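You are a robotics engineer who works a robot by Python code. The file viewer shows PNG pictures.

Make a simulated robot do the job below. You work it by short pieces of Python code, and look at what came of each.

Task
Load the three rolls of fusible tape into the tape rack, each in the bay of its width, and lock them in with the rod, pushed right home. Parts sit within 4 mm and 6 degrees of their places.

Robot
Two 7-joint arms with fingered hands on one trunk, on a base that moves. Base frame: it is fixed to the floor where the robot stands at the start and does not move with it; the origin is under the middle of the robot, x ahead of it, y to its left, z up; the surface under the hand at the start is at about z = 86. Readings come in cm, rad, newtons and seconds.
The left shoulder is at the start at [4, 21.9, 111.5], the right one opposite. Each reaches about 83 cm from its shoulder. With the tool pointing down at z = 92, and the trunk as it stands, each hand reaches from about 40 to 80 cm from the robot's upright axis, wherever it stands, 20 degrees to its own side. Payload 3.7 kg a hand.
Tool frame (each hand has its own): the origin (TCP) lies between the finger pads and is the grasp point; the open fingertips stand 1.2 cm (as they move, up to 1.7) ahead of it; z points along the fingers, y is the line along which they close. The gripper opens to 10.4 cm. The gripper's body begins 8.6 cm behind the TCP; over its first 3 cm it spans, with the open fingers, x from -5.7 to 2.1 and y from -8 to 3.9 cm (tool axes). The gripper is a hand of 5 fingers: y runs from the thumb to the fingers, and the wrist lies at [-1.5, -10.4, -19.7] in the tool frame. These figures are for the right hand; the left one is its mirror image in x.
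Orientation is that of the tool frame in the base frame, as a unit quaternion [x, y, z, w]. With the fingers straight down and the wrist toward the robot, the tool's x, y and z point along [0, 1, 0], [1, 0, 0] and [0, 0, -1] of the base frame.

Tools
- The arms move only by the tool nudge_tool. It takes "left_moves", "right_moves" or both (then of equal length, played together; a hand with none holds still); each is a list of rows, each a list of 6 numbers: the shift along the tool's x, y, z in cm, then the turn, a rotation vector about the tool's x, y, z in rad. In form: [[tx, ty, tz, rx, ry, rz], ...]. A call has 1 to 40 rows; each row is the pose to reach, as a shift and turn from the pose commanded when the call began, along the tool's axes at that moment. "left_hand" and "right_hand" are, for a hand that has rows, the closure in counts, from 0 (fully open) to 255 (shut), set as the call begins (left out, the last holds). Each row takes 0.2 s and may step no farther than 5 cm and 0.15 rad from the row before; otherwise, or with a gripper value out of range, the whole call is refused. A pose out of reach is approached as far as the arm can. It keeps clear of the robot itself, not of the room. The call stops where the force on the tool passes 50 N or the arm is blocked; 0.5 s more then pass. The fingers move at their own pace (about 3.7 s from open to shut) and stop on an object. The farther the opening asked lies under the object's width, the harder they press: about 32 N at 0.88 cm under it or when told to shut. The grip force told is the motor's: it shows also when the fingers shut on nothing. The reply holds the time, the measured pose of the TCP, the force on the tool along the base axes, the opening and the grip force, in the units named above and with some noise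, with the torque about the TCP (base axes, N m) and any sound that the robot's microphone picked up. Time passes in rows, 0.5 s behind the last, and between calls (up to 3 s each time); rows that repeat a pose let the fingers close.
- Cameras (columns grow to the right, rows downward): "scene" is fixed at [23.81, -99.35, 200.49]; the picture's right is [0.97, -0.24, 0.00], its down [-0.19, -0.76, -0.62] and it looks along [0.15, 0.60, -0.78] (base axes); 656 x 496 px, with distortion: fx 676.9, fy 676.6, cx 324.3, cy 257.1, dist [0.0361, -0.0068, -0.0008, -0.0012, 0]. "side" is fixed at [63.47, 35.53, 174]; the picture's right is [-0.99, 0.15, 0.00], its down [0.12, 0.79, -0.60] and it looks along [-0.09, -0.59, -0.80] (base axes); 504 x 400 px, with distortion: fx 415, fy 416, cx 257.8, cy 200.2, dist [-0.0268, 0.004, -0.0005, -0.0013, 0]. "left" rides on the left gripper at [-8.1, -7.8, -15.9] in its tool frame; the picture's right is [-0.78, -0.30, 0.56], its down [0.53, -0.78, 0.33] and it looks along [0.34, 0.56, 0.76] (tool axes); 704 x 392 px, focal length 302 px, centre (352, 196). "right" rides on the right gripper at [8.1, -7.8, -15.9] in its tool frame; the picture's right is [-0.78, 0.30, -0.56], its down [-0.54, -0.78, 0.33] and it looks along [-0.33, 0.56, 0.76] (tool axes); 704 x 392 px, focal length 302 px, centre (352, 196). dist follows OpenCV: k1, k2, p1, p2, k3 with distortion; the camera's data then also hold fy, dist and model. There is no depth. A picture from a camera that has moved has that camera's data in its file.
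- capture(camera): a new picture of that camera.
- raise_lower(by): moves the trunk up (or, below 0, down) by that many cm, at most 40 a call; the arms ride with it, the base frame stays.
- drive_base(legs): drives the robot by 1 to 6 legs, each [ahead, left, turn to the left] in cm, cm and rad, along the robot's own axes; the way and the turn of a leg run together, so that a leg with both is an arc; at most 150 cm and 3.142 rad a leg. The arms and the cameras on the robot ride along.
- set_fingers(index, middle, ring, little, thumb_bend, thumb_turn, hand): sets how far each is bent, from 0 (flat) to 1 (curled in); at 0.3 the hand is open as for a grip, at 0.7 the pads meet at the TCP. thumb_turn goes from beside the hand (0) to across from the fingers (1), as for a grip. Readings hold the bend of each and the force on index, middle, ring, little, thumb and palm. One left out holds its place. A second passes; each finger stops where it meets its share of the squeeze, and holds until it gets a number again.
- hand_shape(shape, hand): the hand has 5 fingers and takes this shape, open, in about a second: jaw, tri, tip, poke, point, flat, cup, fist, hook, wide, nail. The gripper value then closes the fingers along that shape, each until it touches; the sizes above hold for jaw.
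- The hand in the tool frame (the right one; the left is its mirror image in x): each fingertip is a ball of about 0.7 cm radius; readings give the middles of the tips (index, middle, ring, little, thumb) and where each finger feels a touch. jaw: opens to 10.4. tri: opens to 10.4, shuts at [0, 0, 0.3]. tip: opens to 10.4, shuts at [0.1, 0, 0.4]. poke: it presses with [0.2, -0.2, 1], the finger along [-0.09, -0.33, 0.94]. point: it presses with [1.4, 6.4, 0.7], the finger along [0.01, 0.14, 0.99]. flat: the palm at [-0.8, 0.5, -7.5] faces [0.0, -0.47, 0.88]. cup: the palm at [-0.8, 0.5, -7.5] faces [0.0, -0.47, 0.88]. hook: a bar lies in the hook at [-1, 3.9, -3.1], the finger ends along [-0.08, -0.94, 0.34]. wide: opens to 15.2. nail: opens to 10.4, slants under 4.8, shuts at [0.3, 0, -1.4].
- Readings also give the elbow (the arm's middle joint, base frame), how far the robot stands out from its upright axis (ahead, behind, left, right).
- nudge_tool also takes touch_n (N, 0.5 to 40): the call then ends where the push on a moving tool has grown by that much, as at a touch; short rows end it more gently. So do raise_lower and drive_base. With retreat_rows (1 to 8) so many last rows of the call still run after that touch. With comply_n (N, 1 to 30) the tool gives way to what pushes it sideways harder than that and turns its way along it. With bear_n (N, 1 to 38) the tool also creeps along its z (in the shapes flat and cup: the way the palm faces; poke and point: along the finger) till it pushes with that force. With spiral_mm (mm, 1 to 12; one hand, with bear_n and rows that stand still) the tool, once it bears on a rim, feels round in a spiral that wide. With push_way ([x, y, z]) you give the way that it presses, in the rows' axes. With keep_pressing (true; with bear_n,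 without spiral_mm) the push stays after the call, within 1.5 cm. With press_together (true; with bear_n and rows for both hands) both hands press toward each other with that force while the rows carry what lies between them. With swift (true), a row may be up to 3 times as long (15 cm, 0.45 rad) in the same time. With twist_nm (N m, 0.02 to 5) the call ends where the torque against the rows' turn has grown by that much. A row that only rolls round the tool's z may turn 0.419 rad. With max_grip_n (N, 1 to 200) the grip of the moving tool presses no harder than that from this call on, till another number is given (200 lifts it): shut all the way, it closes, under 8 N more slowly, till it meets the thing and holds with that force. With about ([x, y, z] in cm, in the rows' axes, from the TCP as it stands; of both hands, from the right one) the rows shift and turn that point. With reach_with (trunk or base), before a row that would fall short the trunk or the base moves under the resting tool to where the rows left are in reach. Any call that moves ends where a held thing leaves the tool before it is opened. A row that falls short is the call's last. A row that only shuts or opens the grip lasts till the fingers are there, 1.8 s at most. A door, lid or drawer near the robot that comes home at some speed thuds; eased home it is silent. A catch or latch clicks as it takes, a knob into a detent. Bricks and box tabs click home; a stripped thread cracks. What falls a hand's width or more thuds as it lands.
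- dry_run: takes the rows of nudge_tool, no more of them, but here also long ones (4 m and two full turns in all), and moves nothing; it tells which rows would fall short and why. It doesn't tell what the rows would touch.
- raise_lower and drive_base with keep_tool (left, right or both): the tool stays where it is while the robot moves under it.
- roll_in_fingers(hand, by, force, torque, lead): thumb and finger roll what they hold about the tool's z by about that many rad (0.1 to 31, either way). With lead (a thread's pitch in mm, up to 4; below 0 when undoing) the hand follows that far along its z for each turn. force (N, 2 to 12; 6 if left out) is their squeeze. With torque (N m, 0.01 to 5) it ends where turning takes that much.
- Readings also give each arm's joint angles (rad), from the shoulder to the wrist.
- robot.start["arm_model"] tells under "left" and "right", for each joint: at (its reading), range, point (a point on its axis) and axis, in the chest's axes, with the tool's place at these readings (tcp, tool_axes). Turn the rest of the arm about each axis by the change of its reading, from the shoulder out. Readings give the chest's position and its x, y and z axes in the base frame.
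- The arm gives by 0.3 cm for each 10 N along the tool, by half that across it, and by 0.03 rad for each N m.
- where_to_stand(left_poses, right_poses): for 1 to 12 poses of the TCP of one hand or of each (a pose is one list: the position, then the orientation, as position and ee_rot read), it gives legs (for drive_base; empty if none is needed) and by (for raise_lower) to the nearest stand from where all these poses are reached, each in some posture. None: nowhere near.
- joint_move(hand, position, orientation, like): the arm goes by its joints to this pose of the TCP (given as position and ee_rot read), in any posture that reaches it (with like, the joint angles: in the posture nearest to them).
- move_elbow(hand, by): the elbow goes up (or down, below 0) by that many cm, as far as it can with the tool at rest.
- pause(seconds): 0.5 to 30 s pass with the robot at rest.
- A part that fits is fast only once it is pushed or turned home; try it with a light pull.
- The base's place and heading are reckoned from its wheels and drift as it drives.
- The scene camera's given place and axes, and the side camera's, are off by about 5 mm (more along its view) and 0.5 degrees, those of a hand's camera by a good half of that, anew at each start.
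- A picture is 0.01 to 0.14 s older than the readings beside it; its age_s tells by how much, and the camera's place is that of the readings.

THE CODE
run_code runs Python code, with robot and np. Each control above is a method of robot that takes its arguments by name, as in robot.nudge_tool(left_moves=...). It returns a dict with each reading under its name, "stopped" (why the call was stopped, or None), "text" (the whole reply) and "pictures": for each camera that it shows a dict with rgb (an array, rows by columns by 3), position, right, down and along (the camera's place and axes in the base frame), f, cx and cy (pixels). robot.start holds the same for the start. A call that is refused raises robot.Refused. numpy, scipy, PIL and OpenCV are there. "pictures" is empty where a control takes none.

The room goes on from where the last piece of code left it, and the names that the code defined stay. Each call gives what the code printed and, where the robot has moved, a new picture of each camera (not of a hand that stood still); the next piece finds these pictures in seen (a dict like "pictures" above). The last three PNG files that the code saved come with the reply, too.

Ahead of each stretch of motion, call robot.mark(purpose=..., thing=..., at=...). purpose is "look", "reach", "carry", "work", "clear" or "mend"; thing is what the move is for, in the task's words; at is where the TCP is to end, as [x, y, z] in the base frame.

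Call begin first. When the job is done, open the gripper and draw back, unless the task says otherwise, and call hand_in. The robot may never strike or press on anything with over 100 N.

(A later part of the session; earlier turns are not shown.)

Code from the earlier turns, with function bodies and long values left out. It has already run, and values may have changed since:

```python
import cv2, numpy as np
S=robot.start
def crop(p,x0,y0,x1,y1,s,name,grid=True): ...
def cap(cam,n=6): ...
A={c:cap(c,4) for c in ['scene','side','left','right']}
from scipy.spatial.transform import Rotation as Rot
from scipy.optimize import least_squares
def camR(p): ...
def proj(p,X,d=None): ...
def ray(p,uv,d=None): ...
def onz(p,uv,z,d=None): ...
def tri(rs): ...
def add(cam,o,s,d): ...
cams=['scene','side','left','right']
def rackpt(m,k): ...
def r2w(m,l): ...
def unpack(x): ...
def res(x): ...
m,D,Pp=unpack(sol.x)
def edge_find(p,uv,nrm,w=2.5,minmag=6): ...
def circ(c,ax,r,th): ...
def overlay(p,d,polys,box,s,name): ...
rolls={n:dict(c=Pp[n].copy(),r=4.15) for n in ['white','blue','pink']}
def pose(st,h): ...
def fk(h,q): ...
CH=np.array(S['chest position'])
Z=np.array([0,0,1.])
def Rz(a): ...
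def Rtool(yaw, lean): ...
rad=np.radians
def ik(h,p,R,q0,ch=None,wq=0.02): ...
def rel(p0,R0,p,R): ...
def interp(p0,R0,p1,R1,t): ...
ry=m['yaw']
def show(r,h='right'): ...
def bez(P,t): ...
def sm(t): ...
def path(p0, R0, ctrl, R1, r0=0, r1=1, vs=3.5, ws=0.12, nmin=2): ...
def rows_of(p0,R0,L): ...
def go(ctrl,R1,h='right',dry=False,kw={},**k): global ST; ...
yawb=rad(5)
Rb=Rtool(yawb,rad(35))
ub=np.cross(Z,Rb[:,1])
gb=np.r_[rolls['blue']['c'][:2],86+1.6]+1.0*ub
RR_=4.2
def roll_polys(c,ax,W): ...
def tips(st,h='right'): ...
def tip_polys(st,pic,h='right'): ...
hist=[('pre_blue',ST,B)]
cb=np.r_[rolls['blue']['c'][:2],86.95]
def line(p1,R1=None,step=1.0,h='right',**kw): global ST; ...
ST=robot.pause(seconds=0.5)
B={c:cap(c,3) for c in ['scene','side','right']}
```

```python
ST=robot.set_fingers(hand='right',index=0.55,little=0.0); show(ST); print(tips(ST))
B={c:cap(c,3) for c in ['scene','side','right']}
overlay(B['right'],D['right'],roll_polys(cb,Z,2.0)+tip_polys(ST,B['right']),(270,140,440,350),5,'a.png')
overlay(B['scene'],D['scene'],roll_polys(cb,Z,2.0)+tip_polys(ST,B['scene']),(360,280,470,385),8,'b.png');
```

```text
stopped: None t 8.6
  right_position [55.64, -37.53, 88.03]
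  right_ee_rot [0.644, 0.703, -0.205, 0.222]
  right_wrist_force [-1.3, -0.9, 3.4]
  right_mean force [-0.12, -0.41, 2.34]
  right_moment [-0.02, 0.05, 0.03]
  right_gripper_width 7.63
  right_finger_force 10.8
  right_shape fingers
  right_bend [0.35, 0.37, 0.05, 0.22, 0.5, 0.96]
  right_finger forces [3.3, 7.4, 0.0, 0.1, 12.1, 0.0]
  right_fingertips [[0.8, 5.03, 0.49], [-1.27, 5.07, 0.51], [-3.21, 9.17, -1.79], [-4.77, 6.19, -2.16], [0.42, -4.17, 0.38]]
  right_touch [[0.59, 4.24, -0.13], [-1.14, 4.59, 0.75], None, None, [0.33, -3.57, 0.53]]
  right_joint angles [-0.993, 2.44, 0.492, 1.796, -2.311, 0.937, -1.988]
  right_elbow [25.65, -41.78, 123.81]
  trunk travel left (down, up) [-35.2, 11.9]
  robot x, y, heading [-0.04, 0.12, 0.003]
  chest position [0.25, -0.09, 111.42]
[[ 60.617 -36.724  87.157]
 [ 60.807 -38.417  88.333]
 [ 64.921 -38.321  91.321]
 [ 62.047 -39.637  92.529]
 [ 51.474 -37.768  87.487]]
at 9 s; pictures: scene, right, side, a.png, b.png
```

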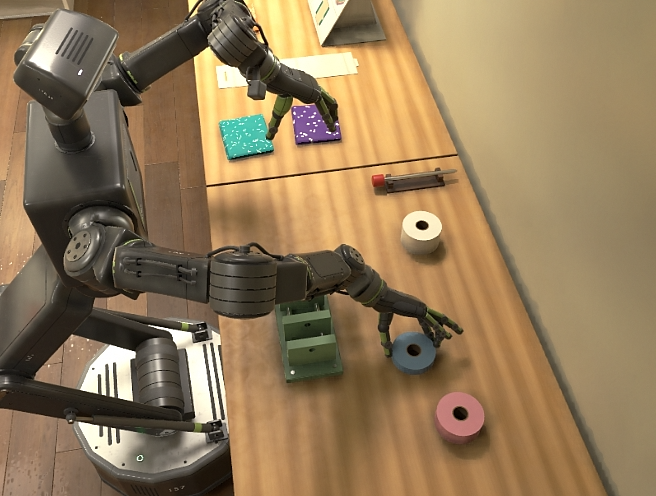

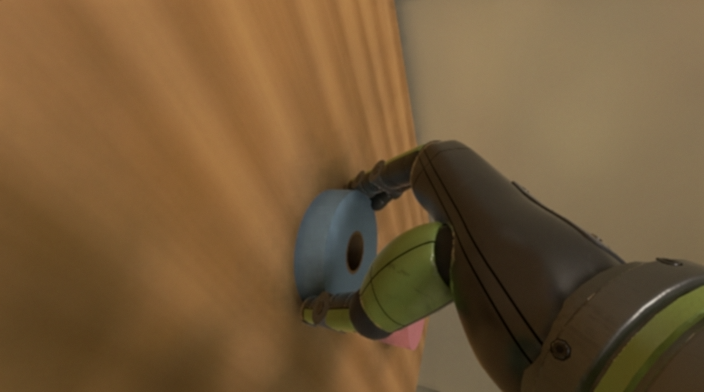

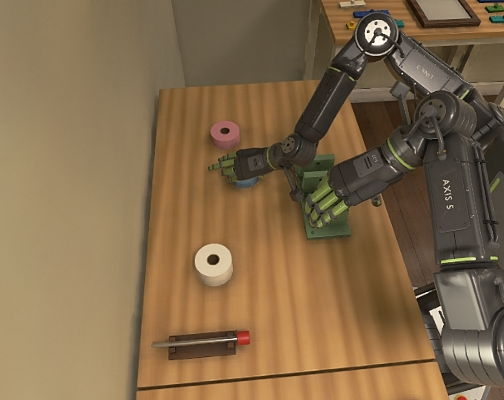

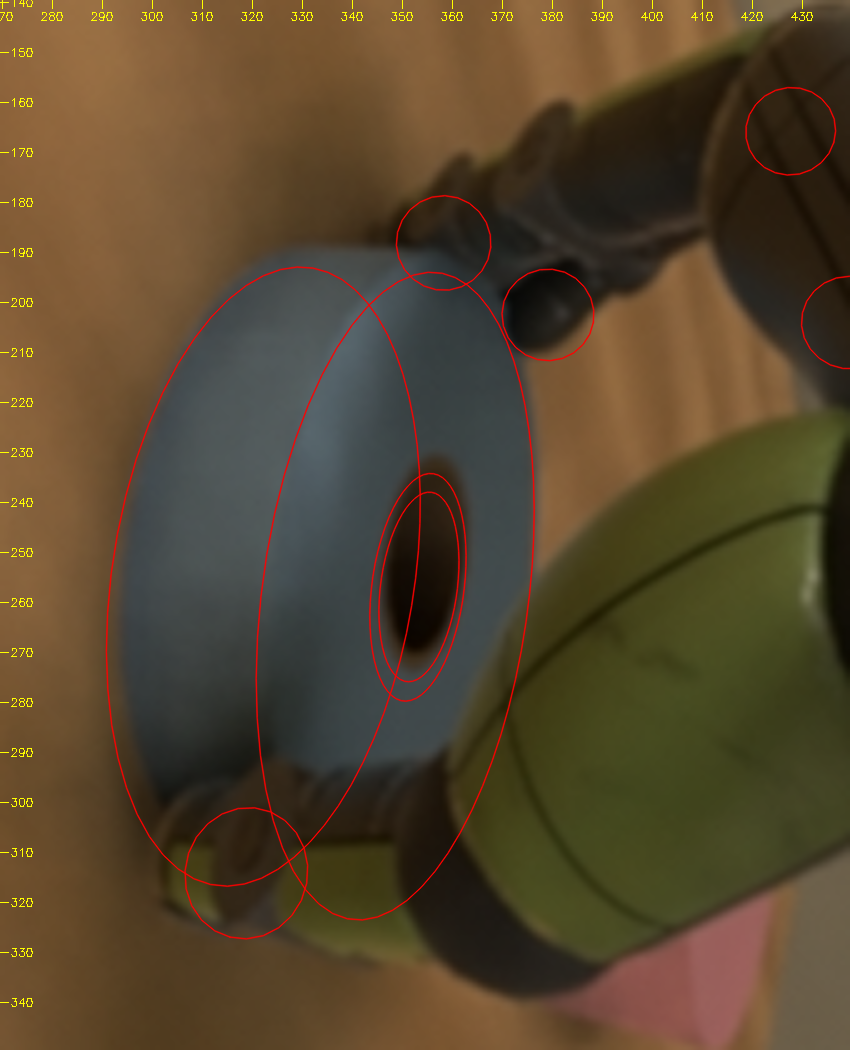

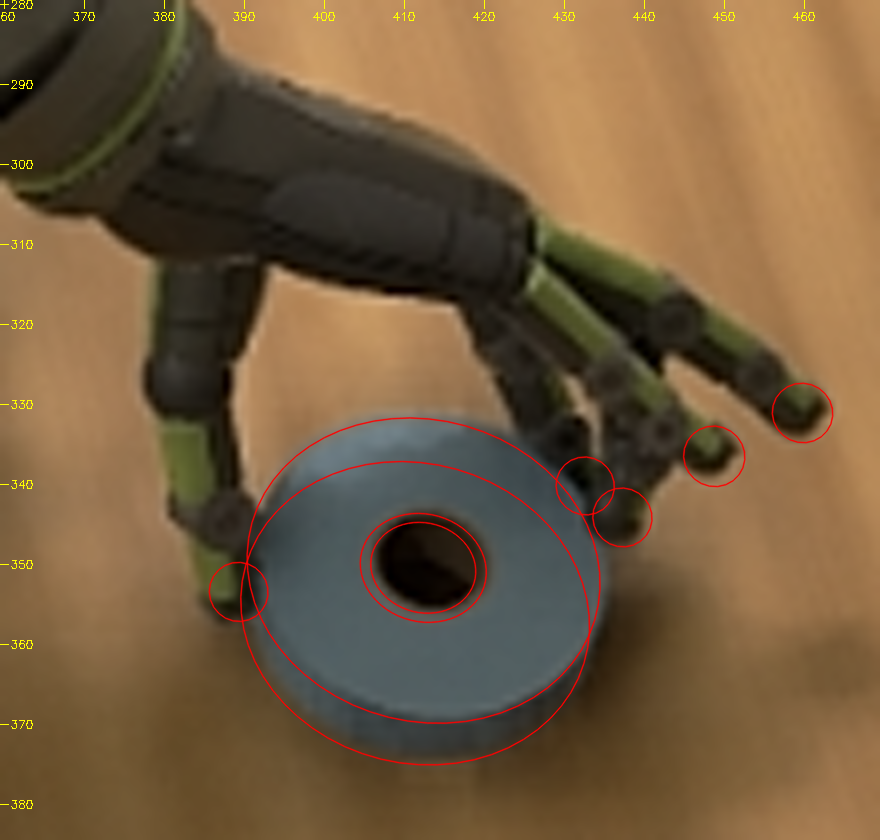

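```python
def wmove(deltas,h='right',rots=None,**kw):
    # world shifts (and world rotation vectors) from the commanded pose
    global ST
    p0,R0=pose(ST,h)
    rows=[[float(x) for x in np.r_[R0.T@np.array(d,float),R0.T@(np.zeros(3) if rots is None else np.array(rots[i],float))]] for i,d in enumerate(deltas)]
    ST=robot.nudge_tool(**{h+'_moves':rows},**kw); show(ST,h)
bay={'pink':(m['w0b']+m['w1a'])/2,'white':(m['w1b']+m['w2a'])/2,'blue':(m['w2b']+m['w3a'])/2}
robot.mark(purpose='carry',thing='blue (narrow) roll of fusible tape',at=[float(x) for x in r2w(m,[0,bay['blue']-0.7,94.3])])
wmove([[0,0,z] for z in (0.3,0.8,1.5,2.3,3.0)])
print([robot.capture(camera='right')['pictures']['right']['position'] for i in range(4)])
B={c:cap(c,3) for c in ['scene','side','right']}
overlay(B['right'],D['right'],roll_polys(cb+[.3,0,3],Z,2.0)+tip_polys(ST,B['right']),(270,140,440,350),5,'a.png')
overlay(B['scene'],D['scene'],roll_polys(cb+[.3,0,3],Z,2.0)+tip_polys(ST,B['scene']),(360,280,470,385),8,'b.png');
```

```text
stopped: None t 10.0
  right_position [55.79, -37.6, 90.72]
  right_ee_rot [0.644, 0.703, -0.204, 0.221]
  right_wrist_force [-0.2, -0.8, -0.3]
  right_moment [-0.02, 0.0, -0.02]
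  right_gripper_width 7.34
  right_finger_force 9.4
  right_shape fingers
  right_bend [0.35, 0.39, 0.05, 0.21, 0.55, 0.95]
  right_finger forces [2.9, 6.8, 0.1, 0.0, 8.9, 0.0]
  right_fingertips [[0.8, 5.03, 0.49], [-1.25, 4.74, 0.52], [-3.21, 9.17, -1.79], [-4.88, 6.18, -2.25], [0.66, -3.84, 0.38]]
  right_touch [[0.69, 4.54, 0.48], [-0.85, 4.77, 1.37], None, None, [0.57, -3.28, 0.56]]
  right_joint angles [-0.923, 2.421, 0.503, 1.808, -2.243, 0.949, -2.068]
  right_elbow [24.7, -42.05, 124.81]
  right joints allow a turn about the tool's z of [0.698, -0.524]
  trunk travel left (down, up) [-35.2, 11.9]
  robot x, y, heading [-0.04, 0.12, 0.003]
  chest position [0.17, -0.09, 111.5]
[array([ 46.61, -22.53,  99.25]), array([ 46.61, -22.53,  99.25]), array([ 46.61, -22.53,  99.25]), array([ 46.61, -22.53,  99.25])]
at 10 s; pictures: scene, right, side, a.png, b.png
```

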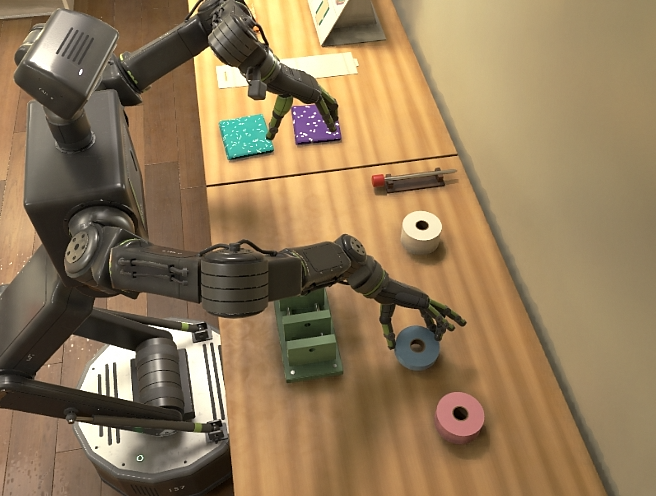

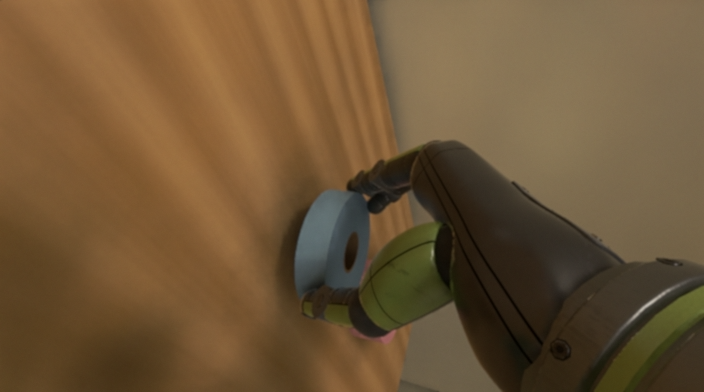

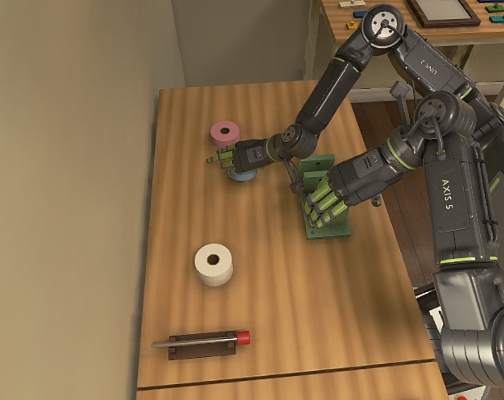

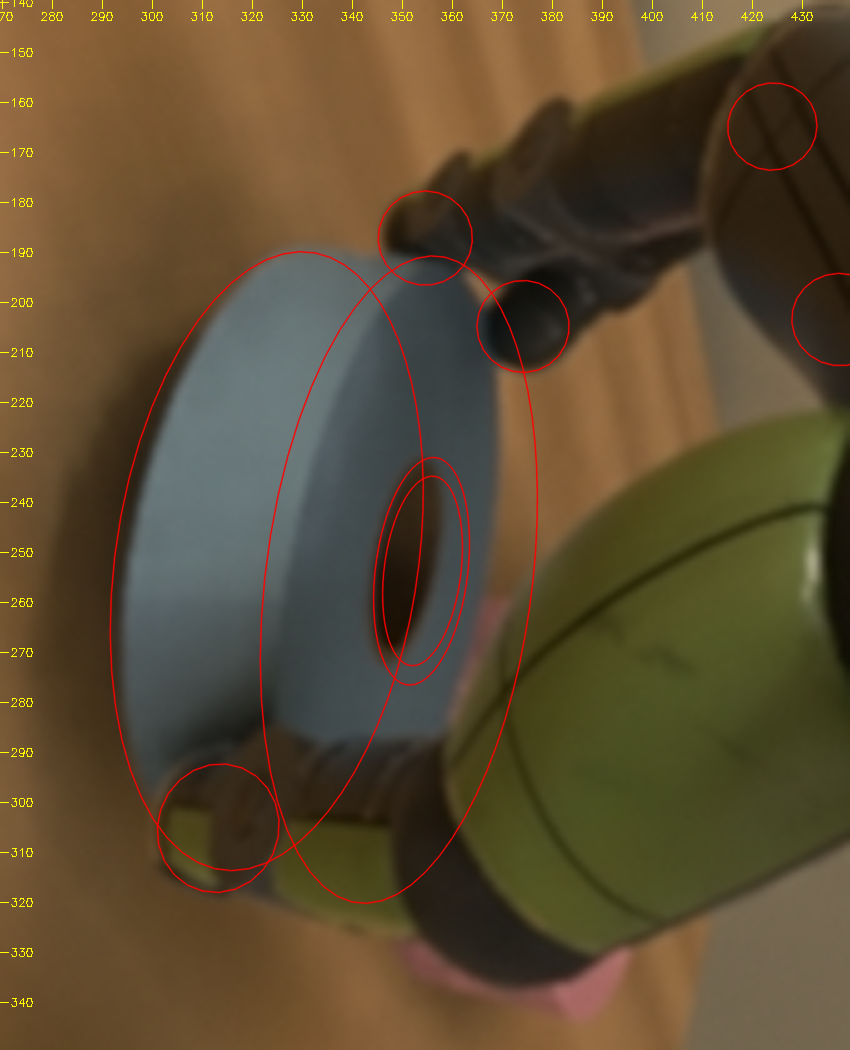

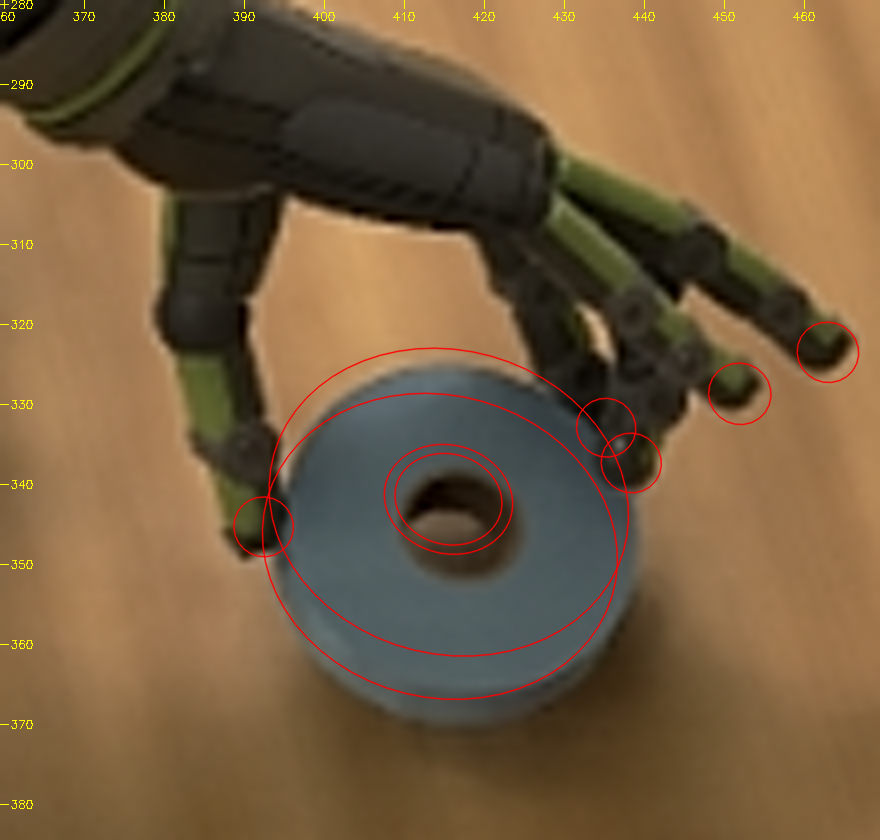

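```python
robot.mark(purpose='mend',thing='blue (narrow) roll of fusible tape',at=[55.8,-37.5,88.1])
wmove([[0,0,-z] for z in (0.8,1.6,2.2,2.55)],touch_n=4)
ST=robot.set_fingers(hand='right',index=0.28,middle=0.28,thumb_bend=0.3); show(ST)
B={c:cap(c,3) for c in ['scene','side','right']}
overlay(B['right'],D['right'],roll_polys(cb,Z,2.0)+tip_polys(ST,B['right']),(270,140,440,375),4,'a.png')
overlay(B['scene'],D['scene'],roll_polys(cb,Z,2.0)+tip_polys(ST,B['scene']),(360,280,470,385),8,'b.png');
```

```text
stopped: None t 11.4
  right_position [55.58, -37.53, 88.47]
  right_ee_rot [0.645, 0.702, -0.204, 0.222]
  right_wrist_force [0.5, 0.2, 0.6]
  right_moment [-0.02, -0.03, -0.01]
  right_gripper_width 7.23
  right_finger_force 9.3
  right_shape fingers
  right_bend [0.35, 0.39, 0.05, 0.21, 0.55, 0.95]
  right_finger forces [2.4, 7.5, 0.1, 0.0, 8.6, 0.0]
  right_fingertips [[0.95, 4.91, 0.51], [-1.25, 4.74, 0.52], [-3.21, 9.17, -1.79], [-4.82, 6.26, -2.28], [0.65, -3.71, 0.37]]
  right_touch [[0.73, 4.36, 0.41], [-1.06, 4.83, 1.33], None, None, [0.57, -3.15, 0.46]]
  right_joint angles [-0.984, 2.431, 0.499, 1.801, -2.309, 0.946, -1.998]
  right_elbow [25.42, -41.82, 123.81]
  right joints allow a turn about the tool's z of [0.524, -0.524]
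  trunk travel left (down, up) [-35.2, 11.9]
  robot x, y, heading [-0.04, 0.12, 0.003]
  chest position [0.16, -0.08, 111.5]
stopped: None t 12.7
  right_position [55.66, -37.51, 88.38]
  right_ee_rot [0.644, 0.703, -0.203, 0.222]
  right_wrist_force [0.8, -0.1, -0.4]
  right_mean force [-0.25, -0.26, 0.23]
  right_moment [-0.01, -0.01, -0.03]
  right_gripper_width 10.23
  right_finger_force 0.1
  right_shape fingers
  right_bend [0.29, 0.28, 0.05, 0.21, 0.33, 0.97]
  right_finger forces [0.0, 0.1, 0.1, 0.0, 0.0, 0.1]
  right_fingertips [[0.63, 5.93, 0.3], [-1.22, 6.14, 0.46], [-3.21, 9.17, -1.79], [-4.95, 6.23, -2.36], [0.06, -5.85, 0.2]]
  right_joint angles [-0.986, 2.431, 0.499, 1.801, -2.307, 0.944, -1.998]
  right_elbow [25.42, -41.82, 123.81]
  trunk travel left (down, up) [-35.2, 11.9]
  robot x, y, heading [-0.04, 0.12, 0.003]
  chest position [0.17, -0.09, 111.5]
at 13 s; pictures: scene, right, side, a.png, b.png
```

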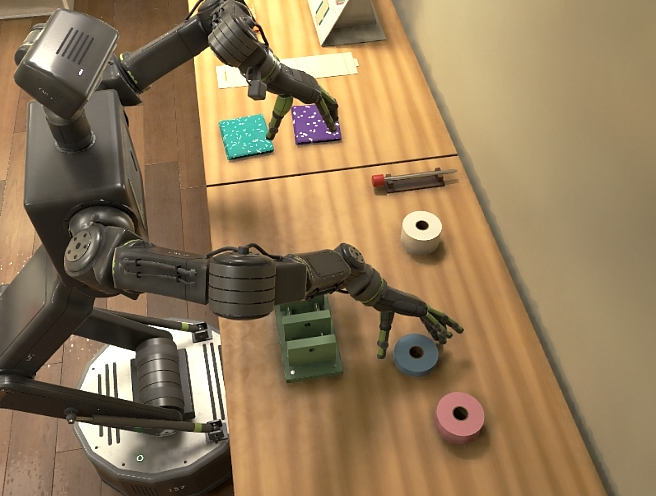

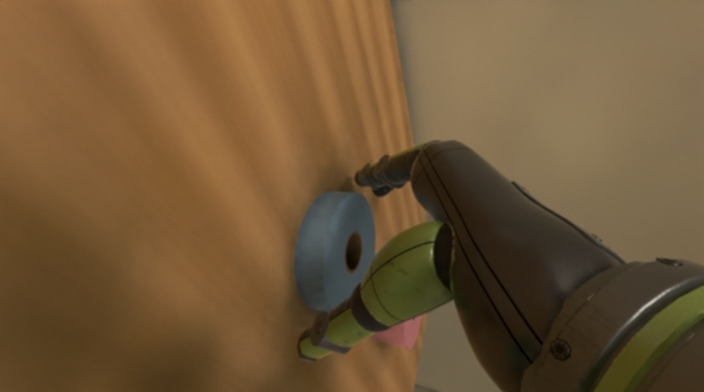

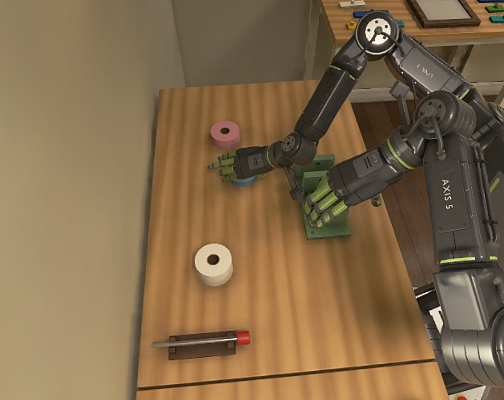

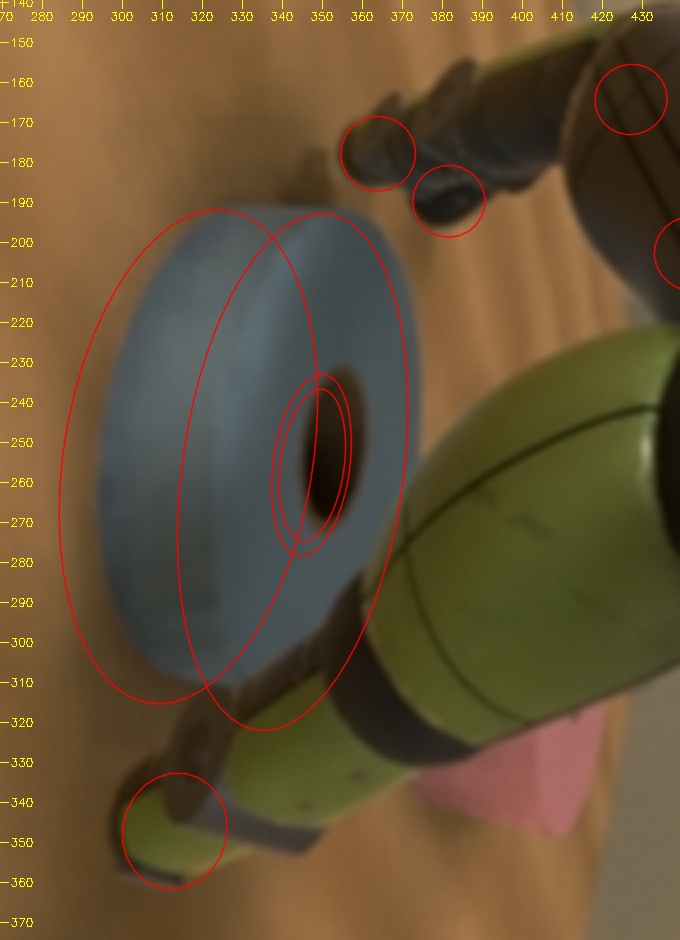

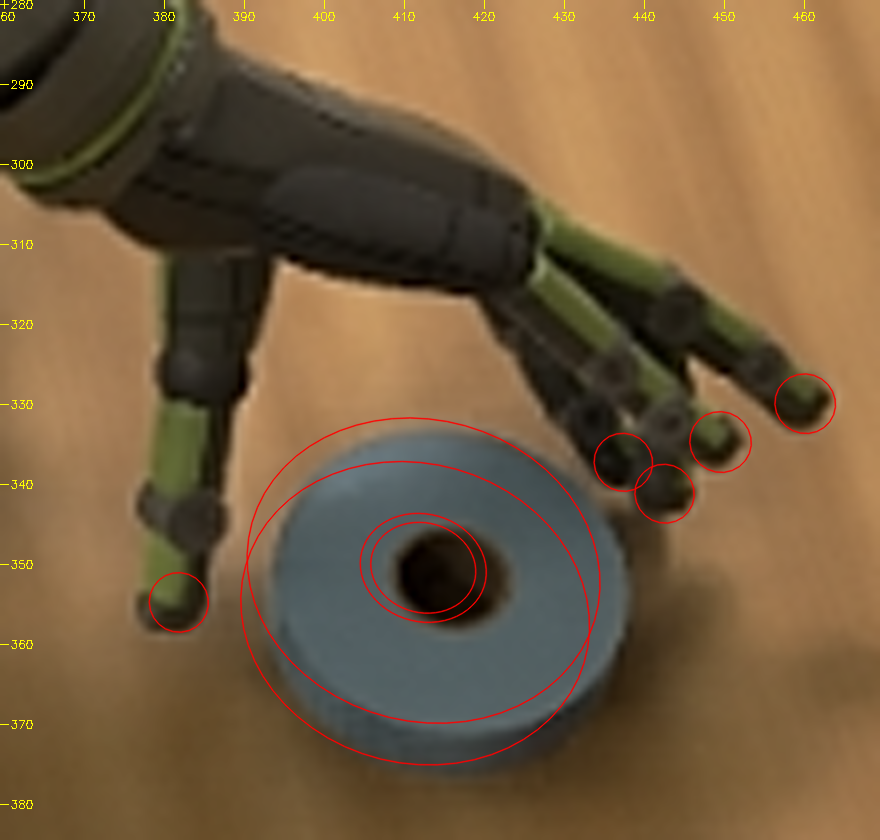

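```python
def fit_roll(c,ax,W,PIC,views,col,free='all',ws=(5,3,2,1.5),wt=None,Dd=None,verbose=True):
    Dd=D if Dd is None else Dd
    c=np.array(c,float); ax=np.array(ax,float)/np.linalg.norm(ax)
    e1=np.cross(ax,[1,0.1,0.05]); e1/=np.linalg.norm(e1); e2=np.cross(ax,e1); F0=np.array([e1,e2,ax]).T
    def un(x):
        if free=='xy': return c+np.r_[x[:2],0],F0
        if free=='xyz': return c+x[:3],F0
        return c+x[:3],Rot.from_rotvec(x[3]*e1+x[4]*e2).as_matrix()@F0
    x=np.zeros({'xy':2,'xyz':3,'all':5}[free])
    def iscol(p,uv):
        i,j=int(uv[1]),int(uv[0])
        if not(0<=i<p['rgb'].shape[0] and 0<=j<p['rgb'].shape[1]): return False
        r,g,b=p['rgb'][i,j].astype(float)+1
        if col=='blue': return b>r*1.02 and g>45
        if col=='pink': return r>1.35*g and b>0.82*g and r>70
        return b>0.6*r and g>0.82*r and g<1.08*r and r>85
    for w in ws:
        E=[]; cc,F=un(x)
        for v in views:
            p=PIC[v]; L=[];ee=[];nn=[]
            for sgn,r in ((1,RR_),(-1,RR_)):
                for th in np.linspace(0,2*np.pi,72,endpoint=False):
                    l=np.array([[r*np.cos(t),r*np.sin(t),sgn*W/2] for t in (th,th+.01)]); X=cc+l@F.T
                    dv=p['position']-X[0]; dv/=np.linalg.norm(dv); nrad=F@np.array([np.cos(th),np.sin(th),0])
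                    fv=sgn*F[:,2]@dv; sv=nrad@dv
                    if fv*sv>0 or (fv<0 and sv<0.2): continue
                    uv=proj(p,X,Dd[v]); t=uv[1]-uv[0]; t/=np.linalg.norm(t); nr=np.array([-t[1],t[0]])
                    if nr@(uv[0]-proj(p,cc,Dd[v])[0])<0: nr=-nr
                    e=edge_find(p,uv[0],nr,w*(1.5 if v in('right','left') else 1),3)
                    if e is None or not iscol(p,e-2*nr) or iscol(p,e+3*nr): continue
                    L.append(l[0]);ee.append(e);nn.append(nr)
            if L: E.append((v,np.array(L),np.array(ee),np.array(nn)))
        def f(x):
            cc,F=un(x); return np.concatenate([((proj(PIC[v],cc+L@F.T,Dd[v])-ee)*nn).sum(1)*(1 if wt is None else wt[v]) for v,L,ee,nn in E])
        x=least_squares(f,x,loss='cauchy' if w<3 else 'soft_l1',f_scale=.4).x
    cc,F=un(x)
    if verbose: print(views,'c',cc,'ax',F[:,2],[(v,len(L)) for v,L,_,_ in E],'med',round(np.median(np.abs(f(x))),2))
    return cc,F[:,2]
c1,_=fit_roll(cb+[.5,-.4,0],Z,2.0,B,['scene'],'blue','xy')
c2,_=fit_roll(cb+[.5,-.4,0],Z,2.0,B,['right'],'blue','xyz')
cb2=np.r_[(c1[:2]+c2[:2])/2,86.97]
Rb=Rtool(yawb,rad(30)); gb=np.r_[cb2[:2],87.53]+0.3*ub-0.3*Rb[:,1]
pc=np.array([55.66,-37.52,88.33]); dlt=gb-pc; rv=Rot.from_matrix(Rb@Rtool(yawb,rad(35)).T).as_rotvec(); print(gb,dlt)
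if np.linalg.norm(c1-c2)<0.5:
    robot.mark(purpose='mend',thing='blue (narrow) roll of fusible tape',at=[float(x) for x in gb])
    wmove([dlt*t for t in (.35,.7,.9,1)],rots=[rv*t for t in (.35,.7,1,1)],touch_n=3,max_grip_n=10)
    if ST['stopped'] is None:
        ST=robot.set_fingers(hand='right',index=0.55,middle=0.55,thumb_bend=0.55); show(ST); print(tips(ST))
    B={c:cap(c,3) for c in ['scene','side','right']}
    overlay(B['right'],D['right'],roll_polys(cb2,Z,2.0)+tip_polys(ST,B['right']),(270,140,440,375),4,'a.png')
    overlay(B['scene'],D['scene'],roll_polys(cb2,Z,2.0)+tip_polys(ST,B['scene']),(360,280,470,385),8,'b.png');
```

```text
['scene'] c [ 56.391 -38.852  86.95 ] ax [0. 0. 1.] [('scene', 50)] med 0.09
['right'] c [ 56.623 -39.143  86.822] ax [0. 0. 1.] [('right', 32)] med 0.07
[ 56.182 -38.725  87.53 ] [ 0.522 -1.205 -0.8  ]
stopped: None t 14.0
  right_position [56.31, -38.82, 87.45]
  right_ee_rot [0.653, 0.712, -0.174, 0.192]
  right_wrist_force [0.1, 0.3, -0.3]
  right_moment [-0.01, 0.02, -0.01]
  right_gripper_width 10.38
  right_finger_force 0.1
  right_shape fingers
  right_bend [0.29, 0.28, 0.05, 0.11, 0.34, 0.97]
  right_finger forces [0.1, 0.0, 0.0, 0.0, 0.0, 0.0]
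  right_fingertips [[0.63, 5.93, 0.3], [-1.22, 6.14, 0.46], [-3.21, 9.17, -1.79], [-5.11, 6.84, -2.84], [0.06, -5.98, 0.23]]
  right_joint angles [-0.99, 2.375, 0.494, 1.747, -2.272, 0.831, -2.047]
  right_elbow [24.93, -43.5, 122.78]
  right joints allow a turn about the tool's z of [0.698, -0.349]
  trunk travel left (down, up) [-35.2, 11.9]
  robot x, y, heading [-0.04, 0.12, 0.003]
  chest position [0.17, -0.11, 111.5]
stopped: None t 15.3
  right_position [56.26, -38.77, 87.58]
  right_ee_rot [0.653, 0.712, -0.172, 0.194]
  right_wrist_force [0.8, 0.5, 2.2]
  right_mean force [0.33, 0.02, 0.7]
  right_moment [0.02, -0.17, 0.0]
  right_gripper_width 8.15
  right_finger_force 4.2
  right_shape fingers
  right_bend [0.4, 0.43, 0.05, 0.05, 0.34, 0.96]
  right_finger forces [3.4, 2.3, 0.0, 0.0, 2.7, 0.0]
  right_fingertips [[0.56, 4.26, 0.7], [-1.27, 4.11, 0.65], [-3.21, 9.17, -1.79], [-5.22, 7.25, -3.19], [0.31, -5.3, 0.33]]
  right_touch [[0.97, 4.71, 1.16], [-1.03, 3.64, 0.41], None, None, [0.28, -4.58, -0.14]]
  right_joint angles [-0.99, 2.374, 0.496, 1.749, -2.279, 0.833, -2.042]
  right_elbow [24.49, -43.14, 122.9]
  trunk travel left (down, up) [-35.2, 11.9]
  robot x, y, heading [-0.04, 0.12, 0.003]
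  chest position [0.16, -0.08, 111.5]
[[ 60.499 -38.258  86.73 ]
 [ 60.479 -39.825  87.688]
 [ 65.534 -39.836  90.814]
 [ 63.695 -41.042  93.016]
 [ 50.976 -39.136  87.094]]
at 15 s; pictures: scene, right, side, a.png, b.png
```

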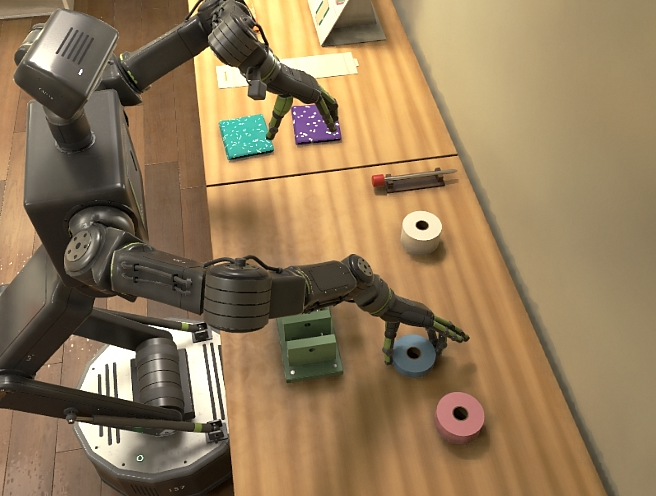

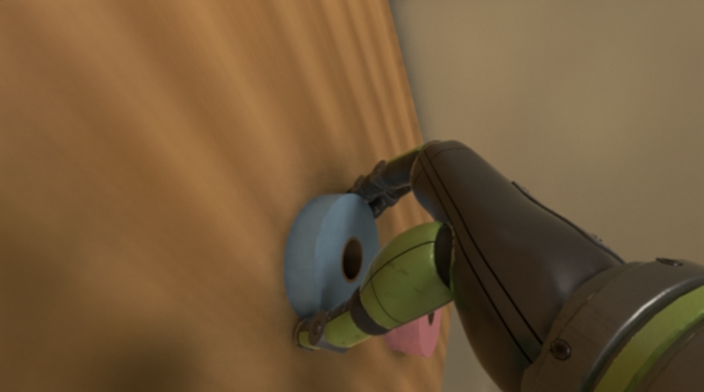

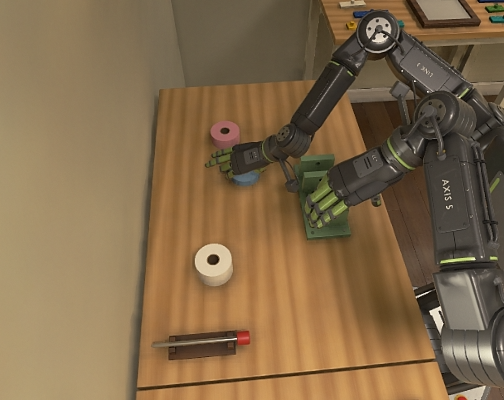

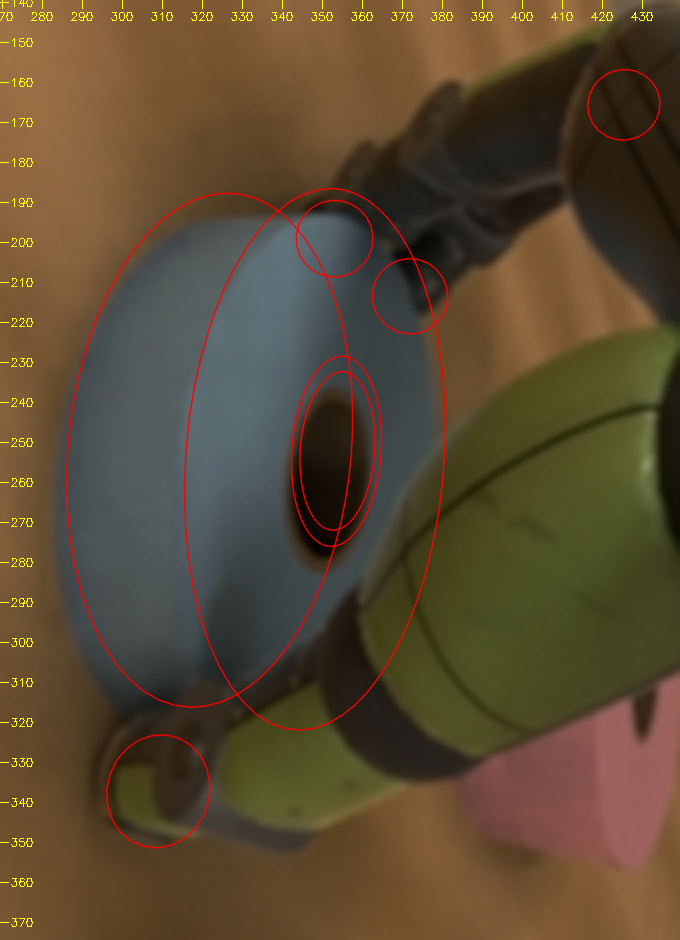

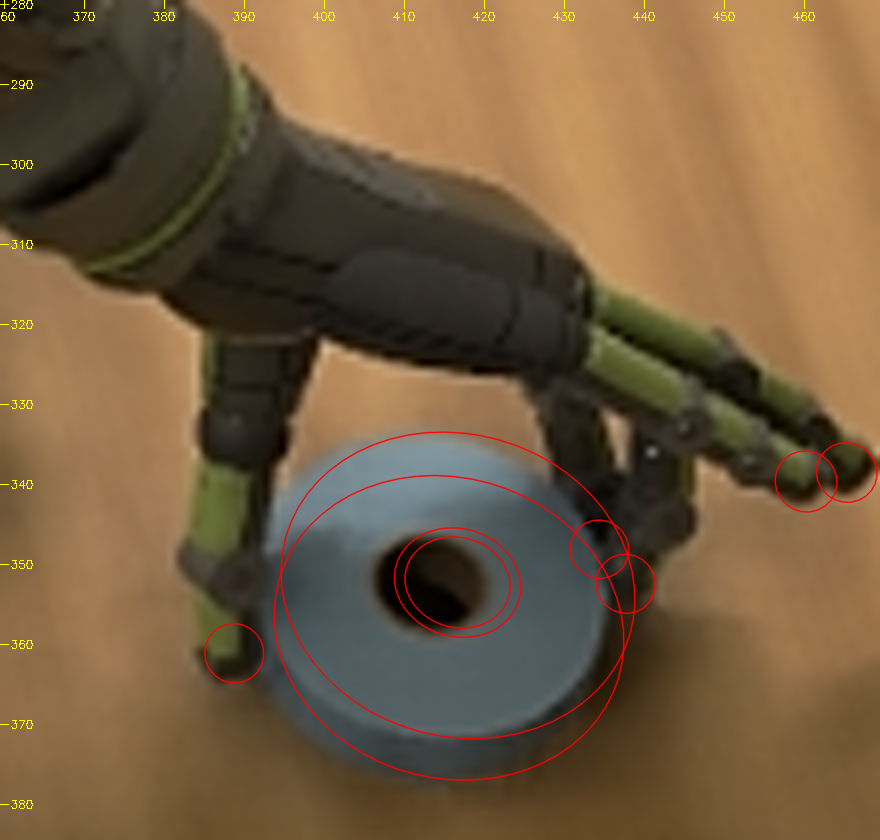

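```python
robot.mark(purpose='carry',thing='blue (narrow) roll of fusible tape',at=[float(x) for x in r2w(m,[0,bay['blue']-0.6,94.3])])
wmove([[0,0,z] for z in (0.1,0.3,0.7,1.3,2.0)])
B={c:cap(c,3) for c in ['scene','side','right']}
c3,a3=fit_roll(cb2+[-.6,0,2],Z,2.0,B,['scene','right','side'],'blue')
overlay(B['right'],D['right'],roll_polys(c3,a3,2.0)+tip_polys(ST,B['right']),(270,140,440,375),4,'a.png')
overlay(B['scene'],D['scene'],roll_polys(c3,a3,2.0)+tip_polys(ST,B['scene']),(360,280,470,385),8,'b.png');
```

```text
stopped: None t 16.9
  right_position [56.37, -38.62, 89.47]
  right_ee_rot [0.653, 0.712, -0.175, 0.191]
  right_wrist_force [-0.7, -0.3, -0.5]
  right_moment [0.03, 0.0, 0.03]
  right_gripper_width 8.01
  right_finger_force 4.8
  right_shape fingers
  right_bend [0.43, 0.45, 0.05, 0.04, 0.35, 0.96]
  right_finger forces [2.2, 2.5, 0.0, 0.0, 4.7, 0.0]
  right_fingertips [[0.6, 4.0, 0.6], [-1.12, 4.0, 0.46], [-3.21, 9.17, -1.79], [-5.22, 7.25, -3.19], [0.34, -5.53, 0.32]]
  right_touch [[0.54, 3.53, 0.57], [-0.96, 3.54, 0.43], None, None, [0.32, -4.82, -0.27]]
  right_joint angles [-0.942, 2.368, 0.504, 1.754, -2.215, 0.846, -2.108]
  right_elbow [23.84, -43.63, 123.84]
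  right joints allow a turn about the tool's z of [0.873, -0.349]
  trunk travel left (down, up) [-35.2, 11.9]
  robot x, y, heading [-0.04, 0.12, 0.003]
  chest position [0.18, -0.1, 111.45]
['scene', 'right', 'side'] c [ 55.75  -38.705  88.958] ax [ 0.017 -0.008  1.   ] [('scene', 49), ('right', 38), ('side', 26)] med 0.2
at 17 s; pictures: scene, right, side, a.png, b.png
```

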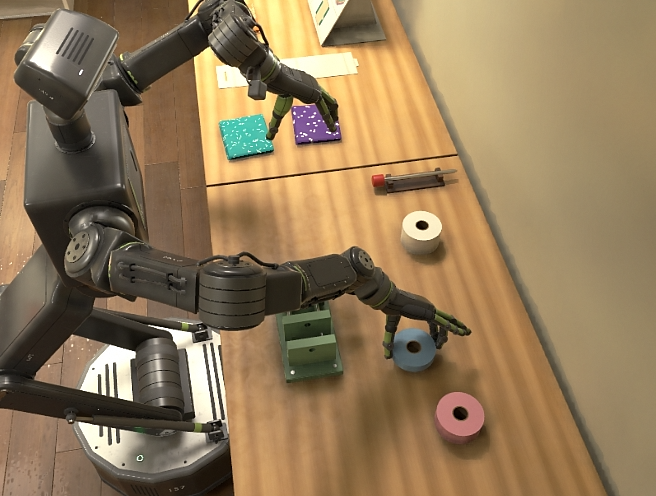

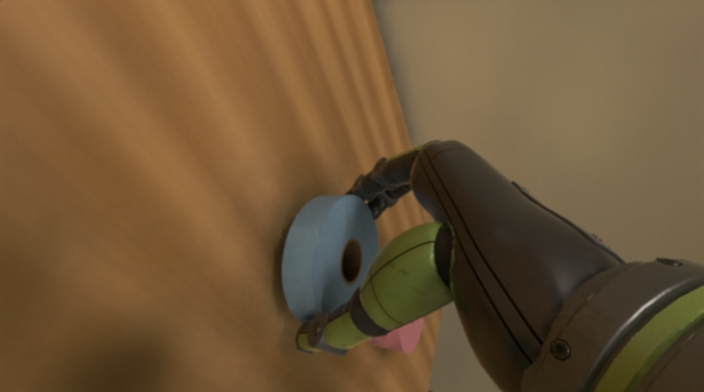

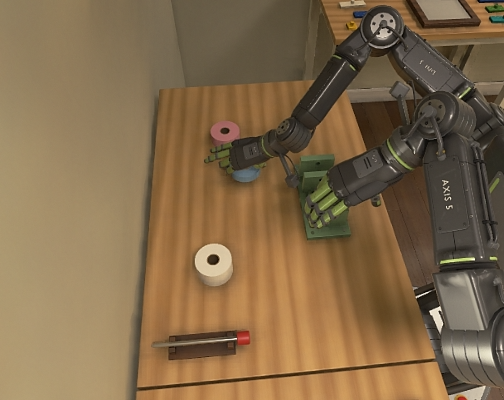

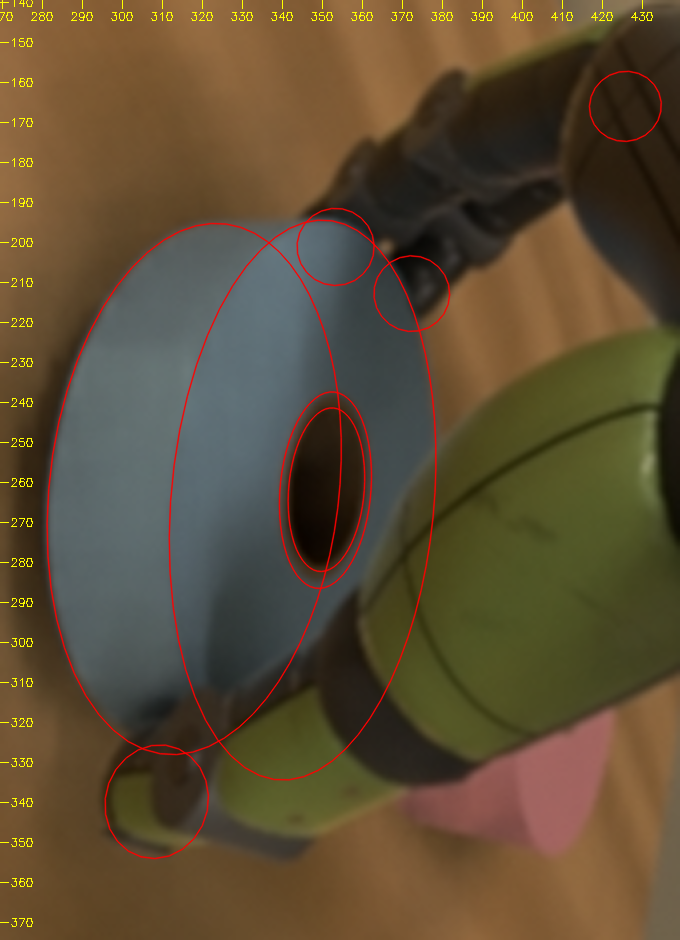

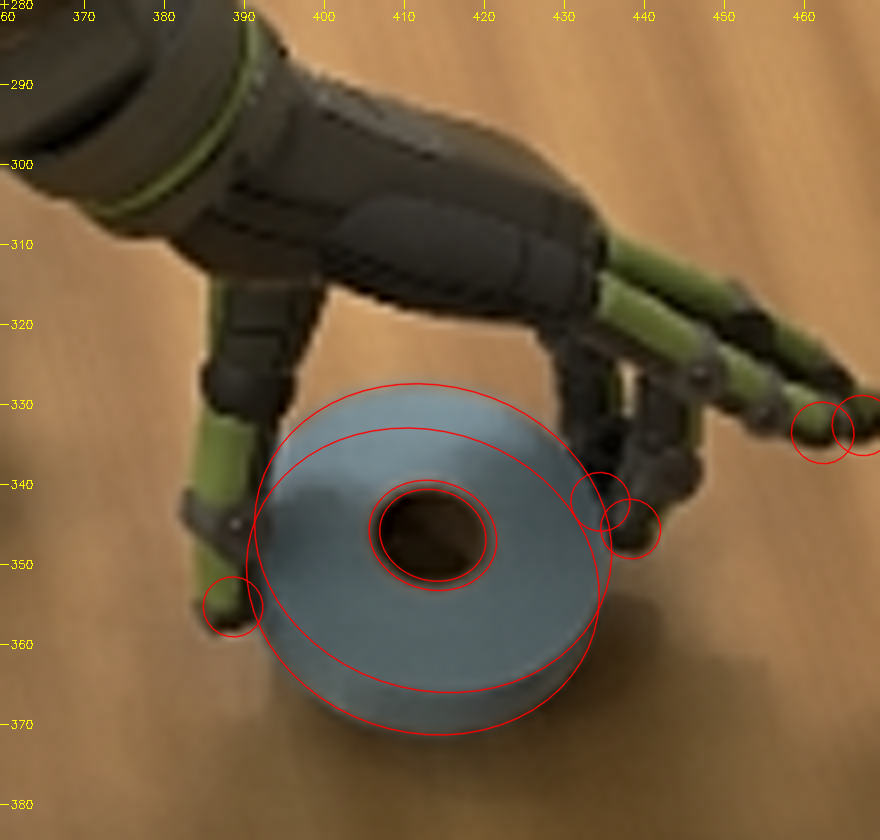

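```python
def fkpose(st,h='right'):
    p,R,_=fk(h,st[h+'_joint angles']); return p+CH,R
pc=np.array([56.29,-38.72,89.5]); Rc=Rb.copy()
ct=(c3-pc)@Rc; at_=a3@Rc; print(ct,at_)
ex=Rz(ry)[:,0]; ey=Rz(ry)[:,1]
Rp=Rtool(ry,rad(-60))
tgt=r2w(m,[0,bay['blue'],98.9])-Rp@ct
ST['right_position']=list(pc)
L=go([pc+[0,0,11],tgt+[7,-6,7],tgt+[0,0,4],tgt],Rp,r0=0.08,r1=0.85,vs=2.6,ws=0.1)
B={c:cap(c,3) for c in ['scene','side','right']}; hist.append(('blue_over',ST,B))
```

```text
[ 0.324 -0.537  0.438] [-0.508  0.016 -0.861]
21 rows; every row is in reach
stopped: None t 21.6
  right_position [38.09, -21.28, 98.72]
  right_ee_rot [0.632, 0.593, 0.364, -0.342]
  right_wrist_force [0.2, 0.2, -0.3]
  right_moment [-0.01, 0.03, 0.05]
  right_gripper_width 8.01
  right_finger_force 4.7
  right_shape fingers
  right_bend [0.43, 0.45, 0.05, 0.02, 0.35, 0.96]
  right_finger forces [2.1, 2.5, 0.0, 0.0, 4.7, 0.0]
  right_fingertips [[0.6, 4.0, 0.6], [-1.12, 4.0, 0.46], [-3.21, 9.17, -1.79], [-5.25, 7.44, -3.4], [0.34, -5.53, 0.32]]
  right_touch [[0.59, 3.51, 0.58], [-0.93, 3.55, 0.41], None, None, [0.29, -4.88, -0.3]]
  right_joint angles [-0.527, 1.258, 0.524, 2.33, -1.456, 0.613, -2.264]
  right_elbow [1.39, -52.33, 103.23]
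  right joints allow a turn about the tool's z of [6.283, -0.349]
  trunk travel left (down, up) [-35.2, 11.9]
  robot x, y, heading [-0.04, 0.12, 0.003]
  chest position [0.08, -0.25, 111.45]
err [-0.067 -0.083 -0.118] [-0.087  0.039 -0.034]
at 22 s; pictures: scene, right, side
```

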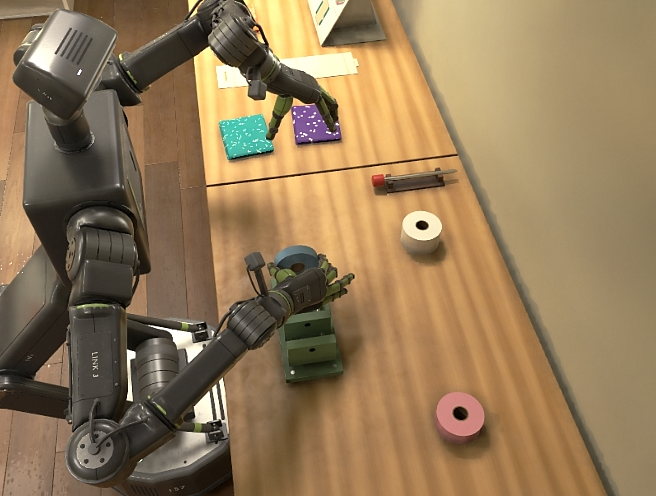

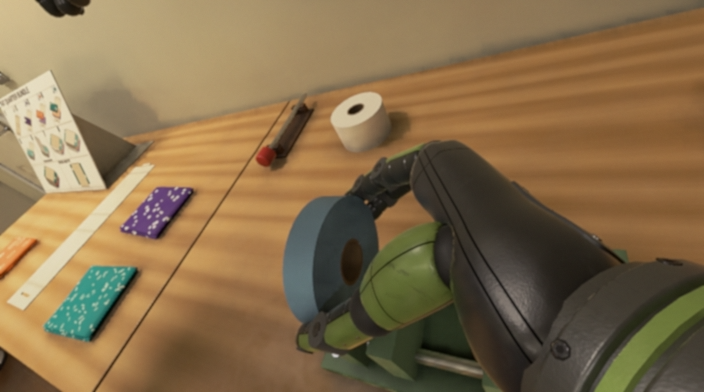

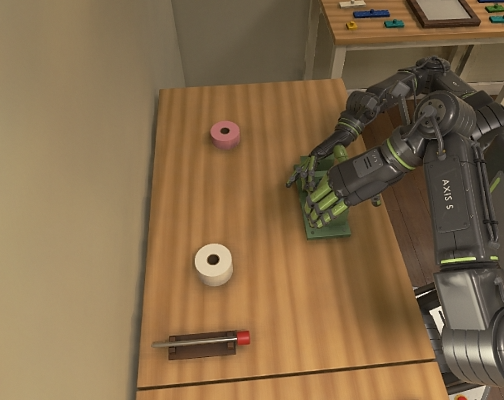

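```python
def rack_polys(m):
    W=[(0,m['w0b']),(m['w1a'],m['w1b']),(m['w2a'],m['w2b']),(m['w3a'],m['w3b'])]; out=[]; h=m['hw']
    for a,b in W:
        out.append(r2w(m,[[-h,a,m['zw']],[h,a,m['zw']],[h,b,m['zw']],[-h,b,m['zw']],[-h,a,m['zw']]]))
        out.append(r2w(m,[[-h,a,m['zw']],[-h,a,m['zb']],[-h,b,m['zb']],[-h,b,m['zw']]]))
    h=m['bw']; out.append(r2w(m,[[-h,m['b0'],m['zb']],[h,m['b0'],m['zb']],[h,m['b1'],m['zb']],[-h,m['b1'],m['zb']],[-h,m['b0'],m['zb']]]))
    return out
def w2r(m,X): return (np.array(X)-[m['x0'],m['y0'],0])@Rz(m['yaw'])
def capall(n=3):
    B={c:cap(c,n) for c in cams}
    return B
B['left']=cap('left',3); print(B['left']['position'],A['left']['position'],ST['left_joint angles'],S['left_joint angles'])
def fixleft(B):
    for k in ['position','right','down','along']: B['left'][k]=A['left'][k]
fixleft(B)
c0=r2w(m,[0,bay['blue'],98.9])
for vs in (['right'],['left','scene'],['left','scene','right']):
    c4,a4=fit_roll(c0,-ey,2.0,B,vs,'blue'); print('  rack frame',w2r(m,c4),a4@Rz(ry),'bay',bay['blue'])
overlay(B['right'],D['right'],roll_polys(c4,a4,2.0)+rack_polys(m),(270,180,510,392),4,'a.png')
overlay(B['scene'],D['scene'],roll_polys(c4,a4,2.0)+rack_polys(m),(255,235,365,395),6,'b.png')
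overlay(B['left'],D['left'],roll_polys(c4,a4,2.0)+rack_polys(m),(540,190,704,370),6,'c.png');
```

```text
[ 34.87 -11.91 132.28] [ 34.86 -11.89 132.28] [1.955, 0.145, -1.164, 1.651, 1.325, -1.948, 1.407] [1.957, 0.145, -1.162, 1.651, 1.325, -1.948, 1.407]
['right'] c [ 37.436 -20.366  98.359] ax [-0.063 -0.998 -0.005] [('right', 27)] med 0.06
  rack frame [-0.235 15.73  98.359] [-0.    -1.    -0.005] bay 15.487064743220545
['left', 'scene'] c [ 37.327 -20.518  98.428] ax [-0.056 -0.998 -0.003] [('left', 52), ('scene', 28)] med 0.1
  rack frame [-0.334 15.572 98.428] [ 0.006 -1.    -0.003] bay 15.487064743220545
['left', 'scene', 'right'] c [ 37.327 -20.506  98.476] ax [-0.056 -0.998 -0.001] [('left', 53), ('scene', 28), ('right', 23)] med 0.16
  rack frame [-0.335 15.584 98.476] [ 0.007 -1.    -0.001] bay 15.487064743220545
at 22 s; pictures: a.png, b.png, c.png
```

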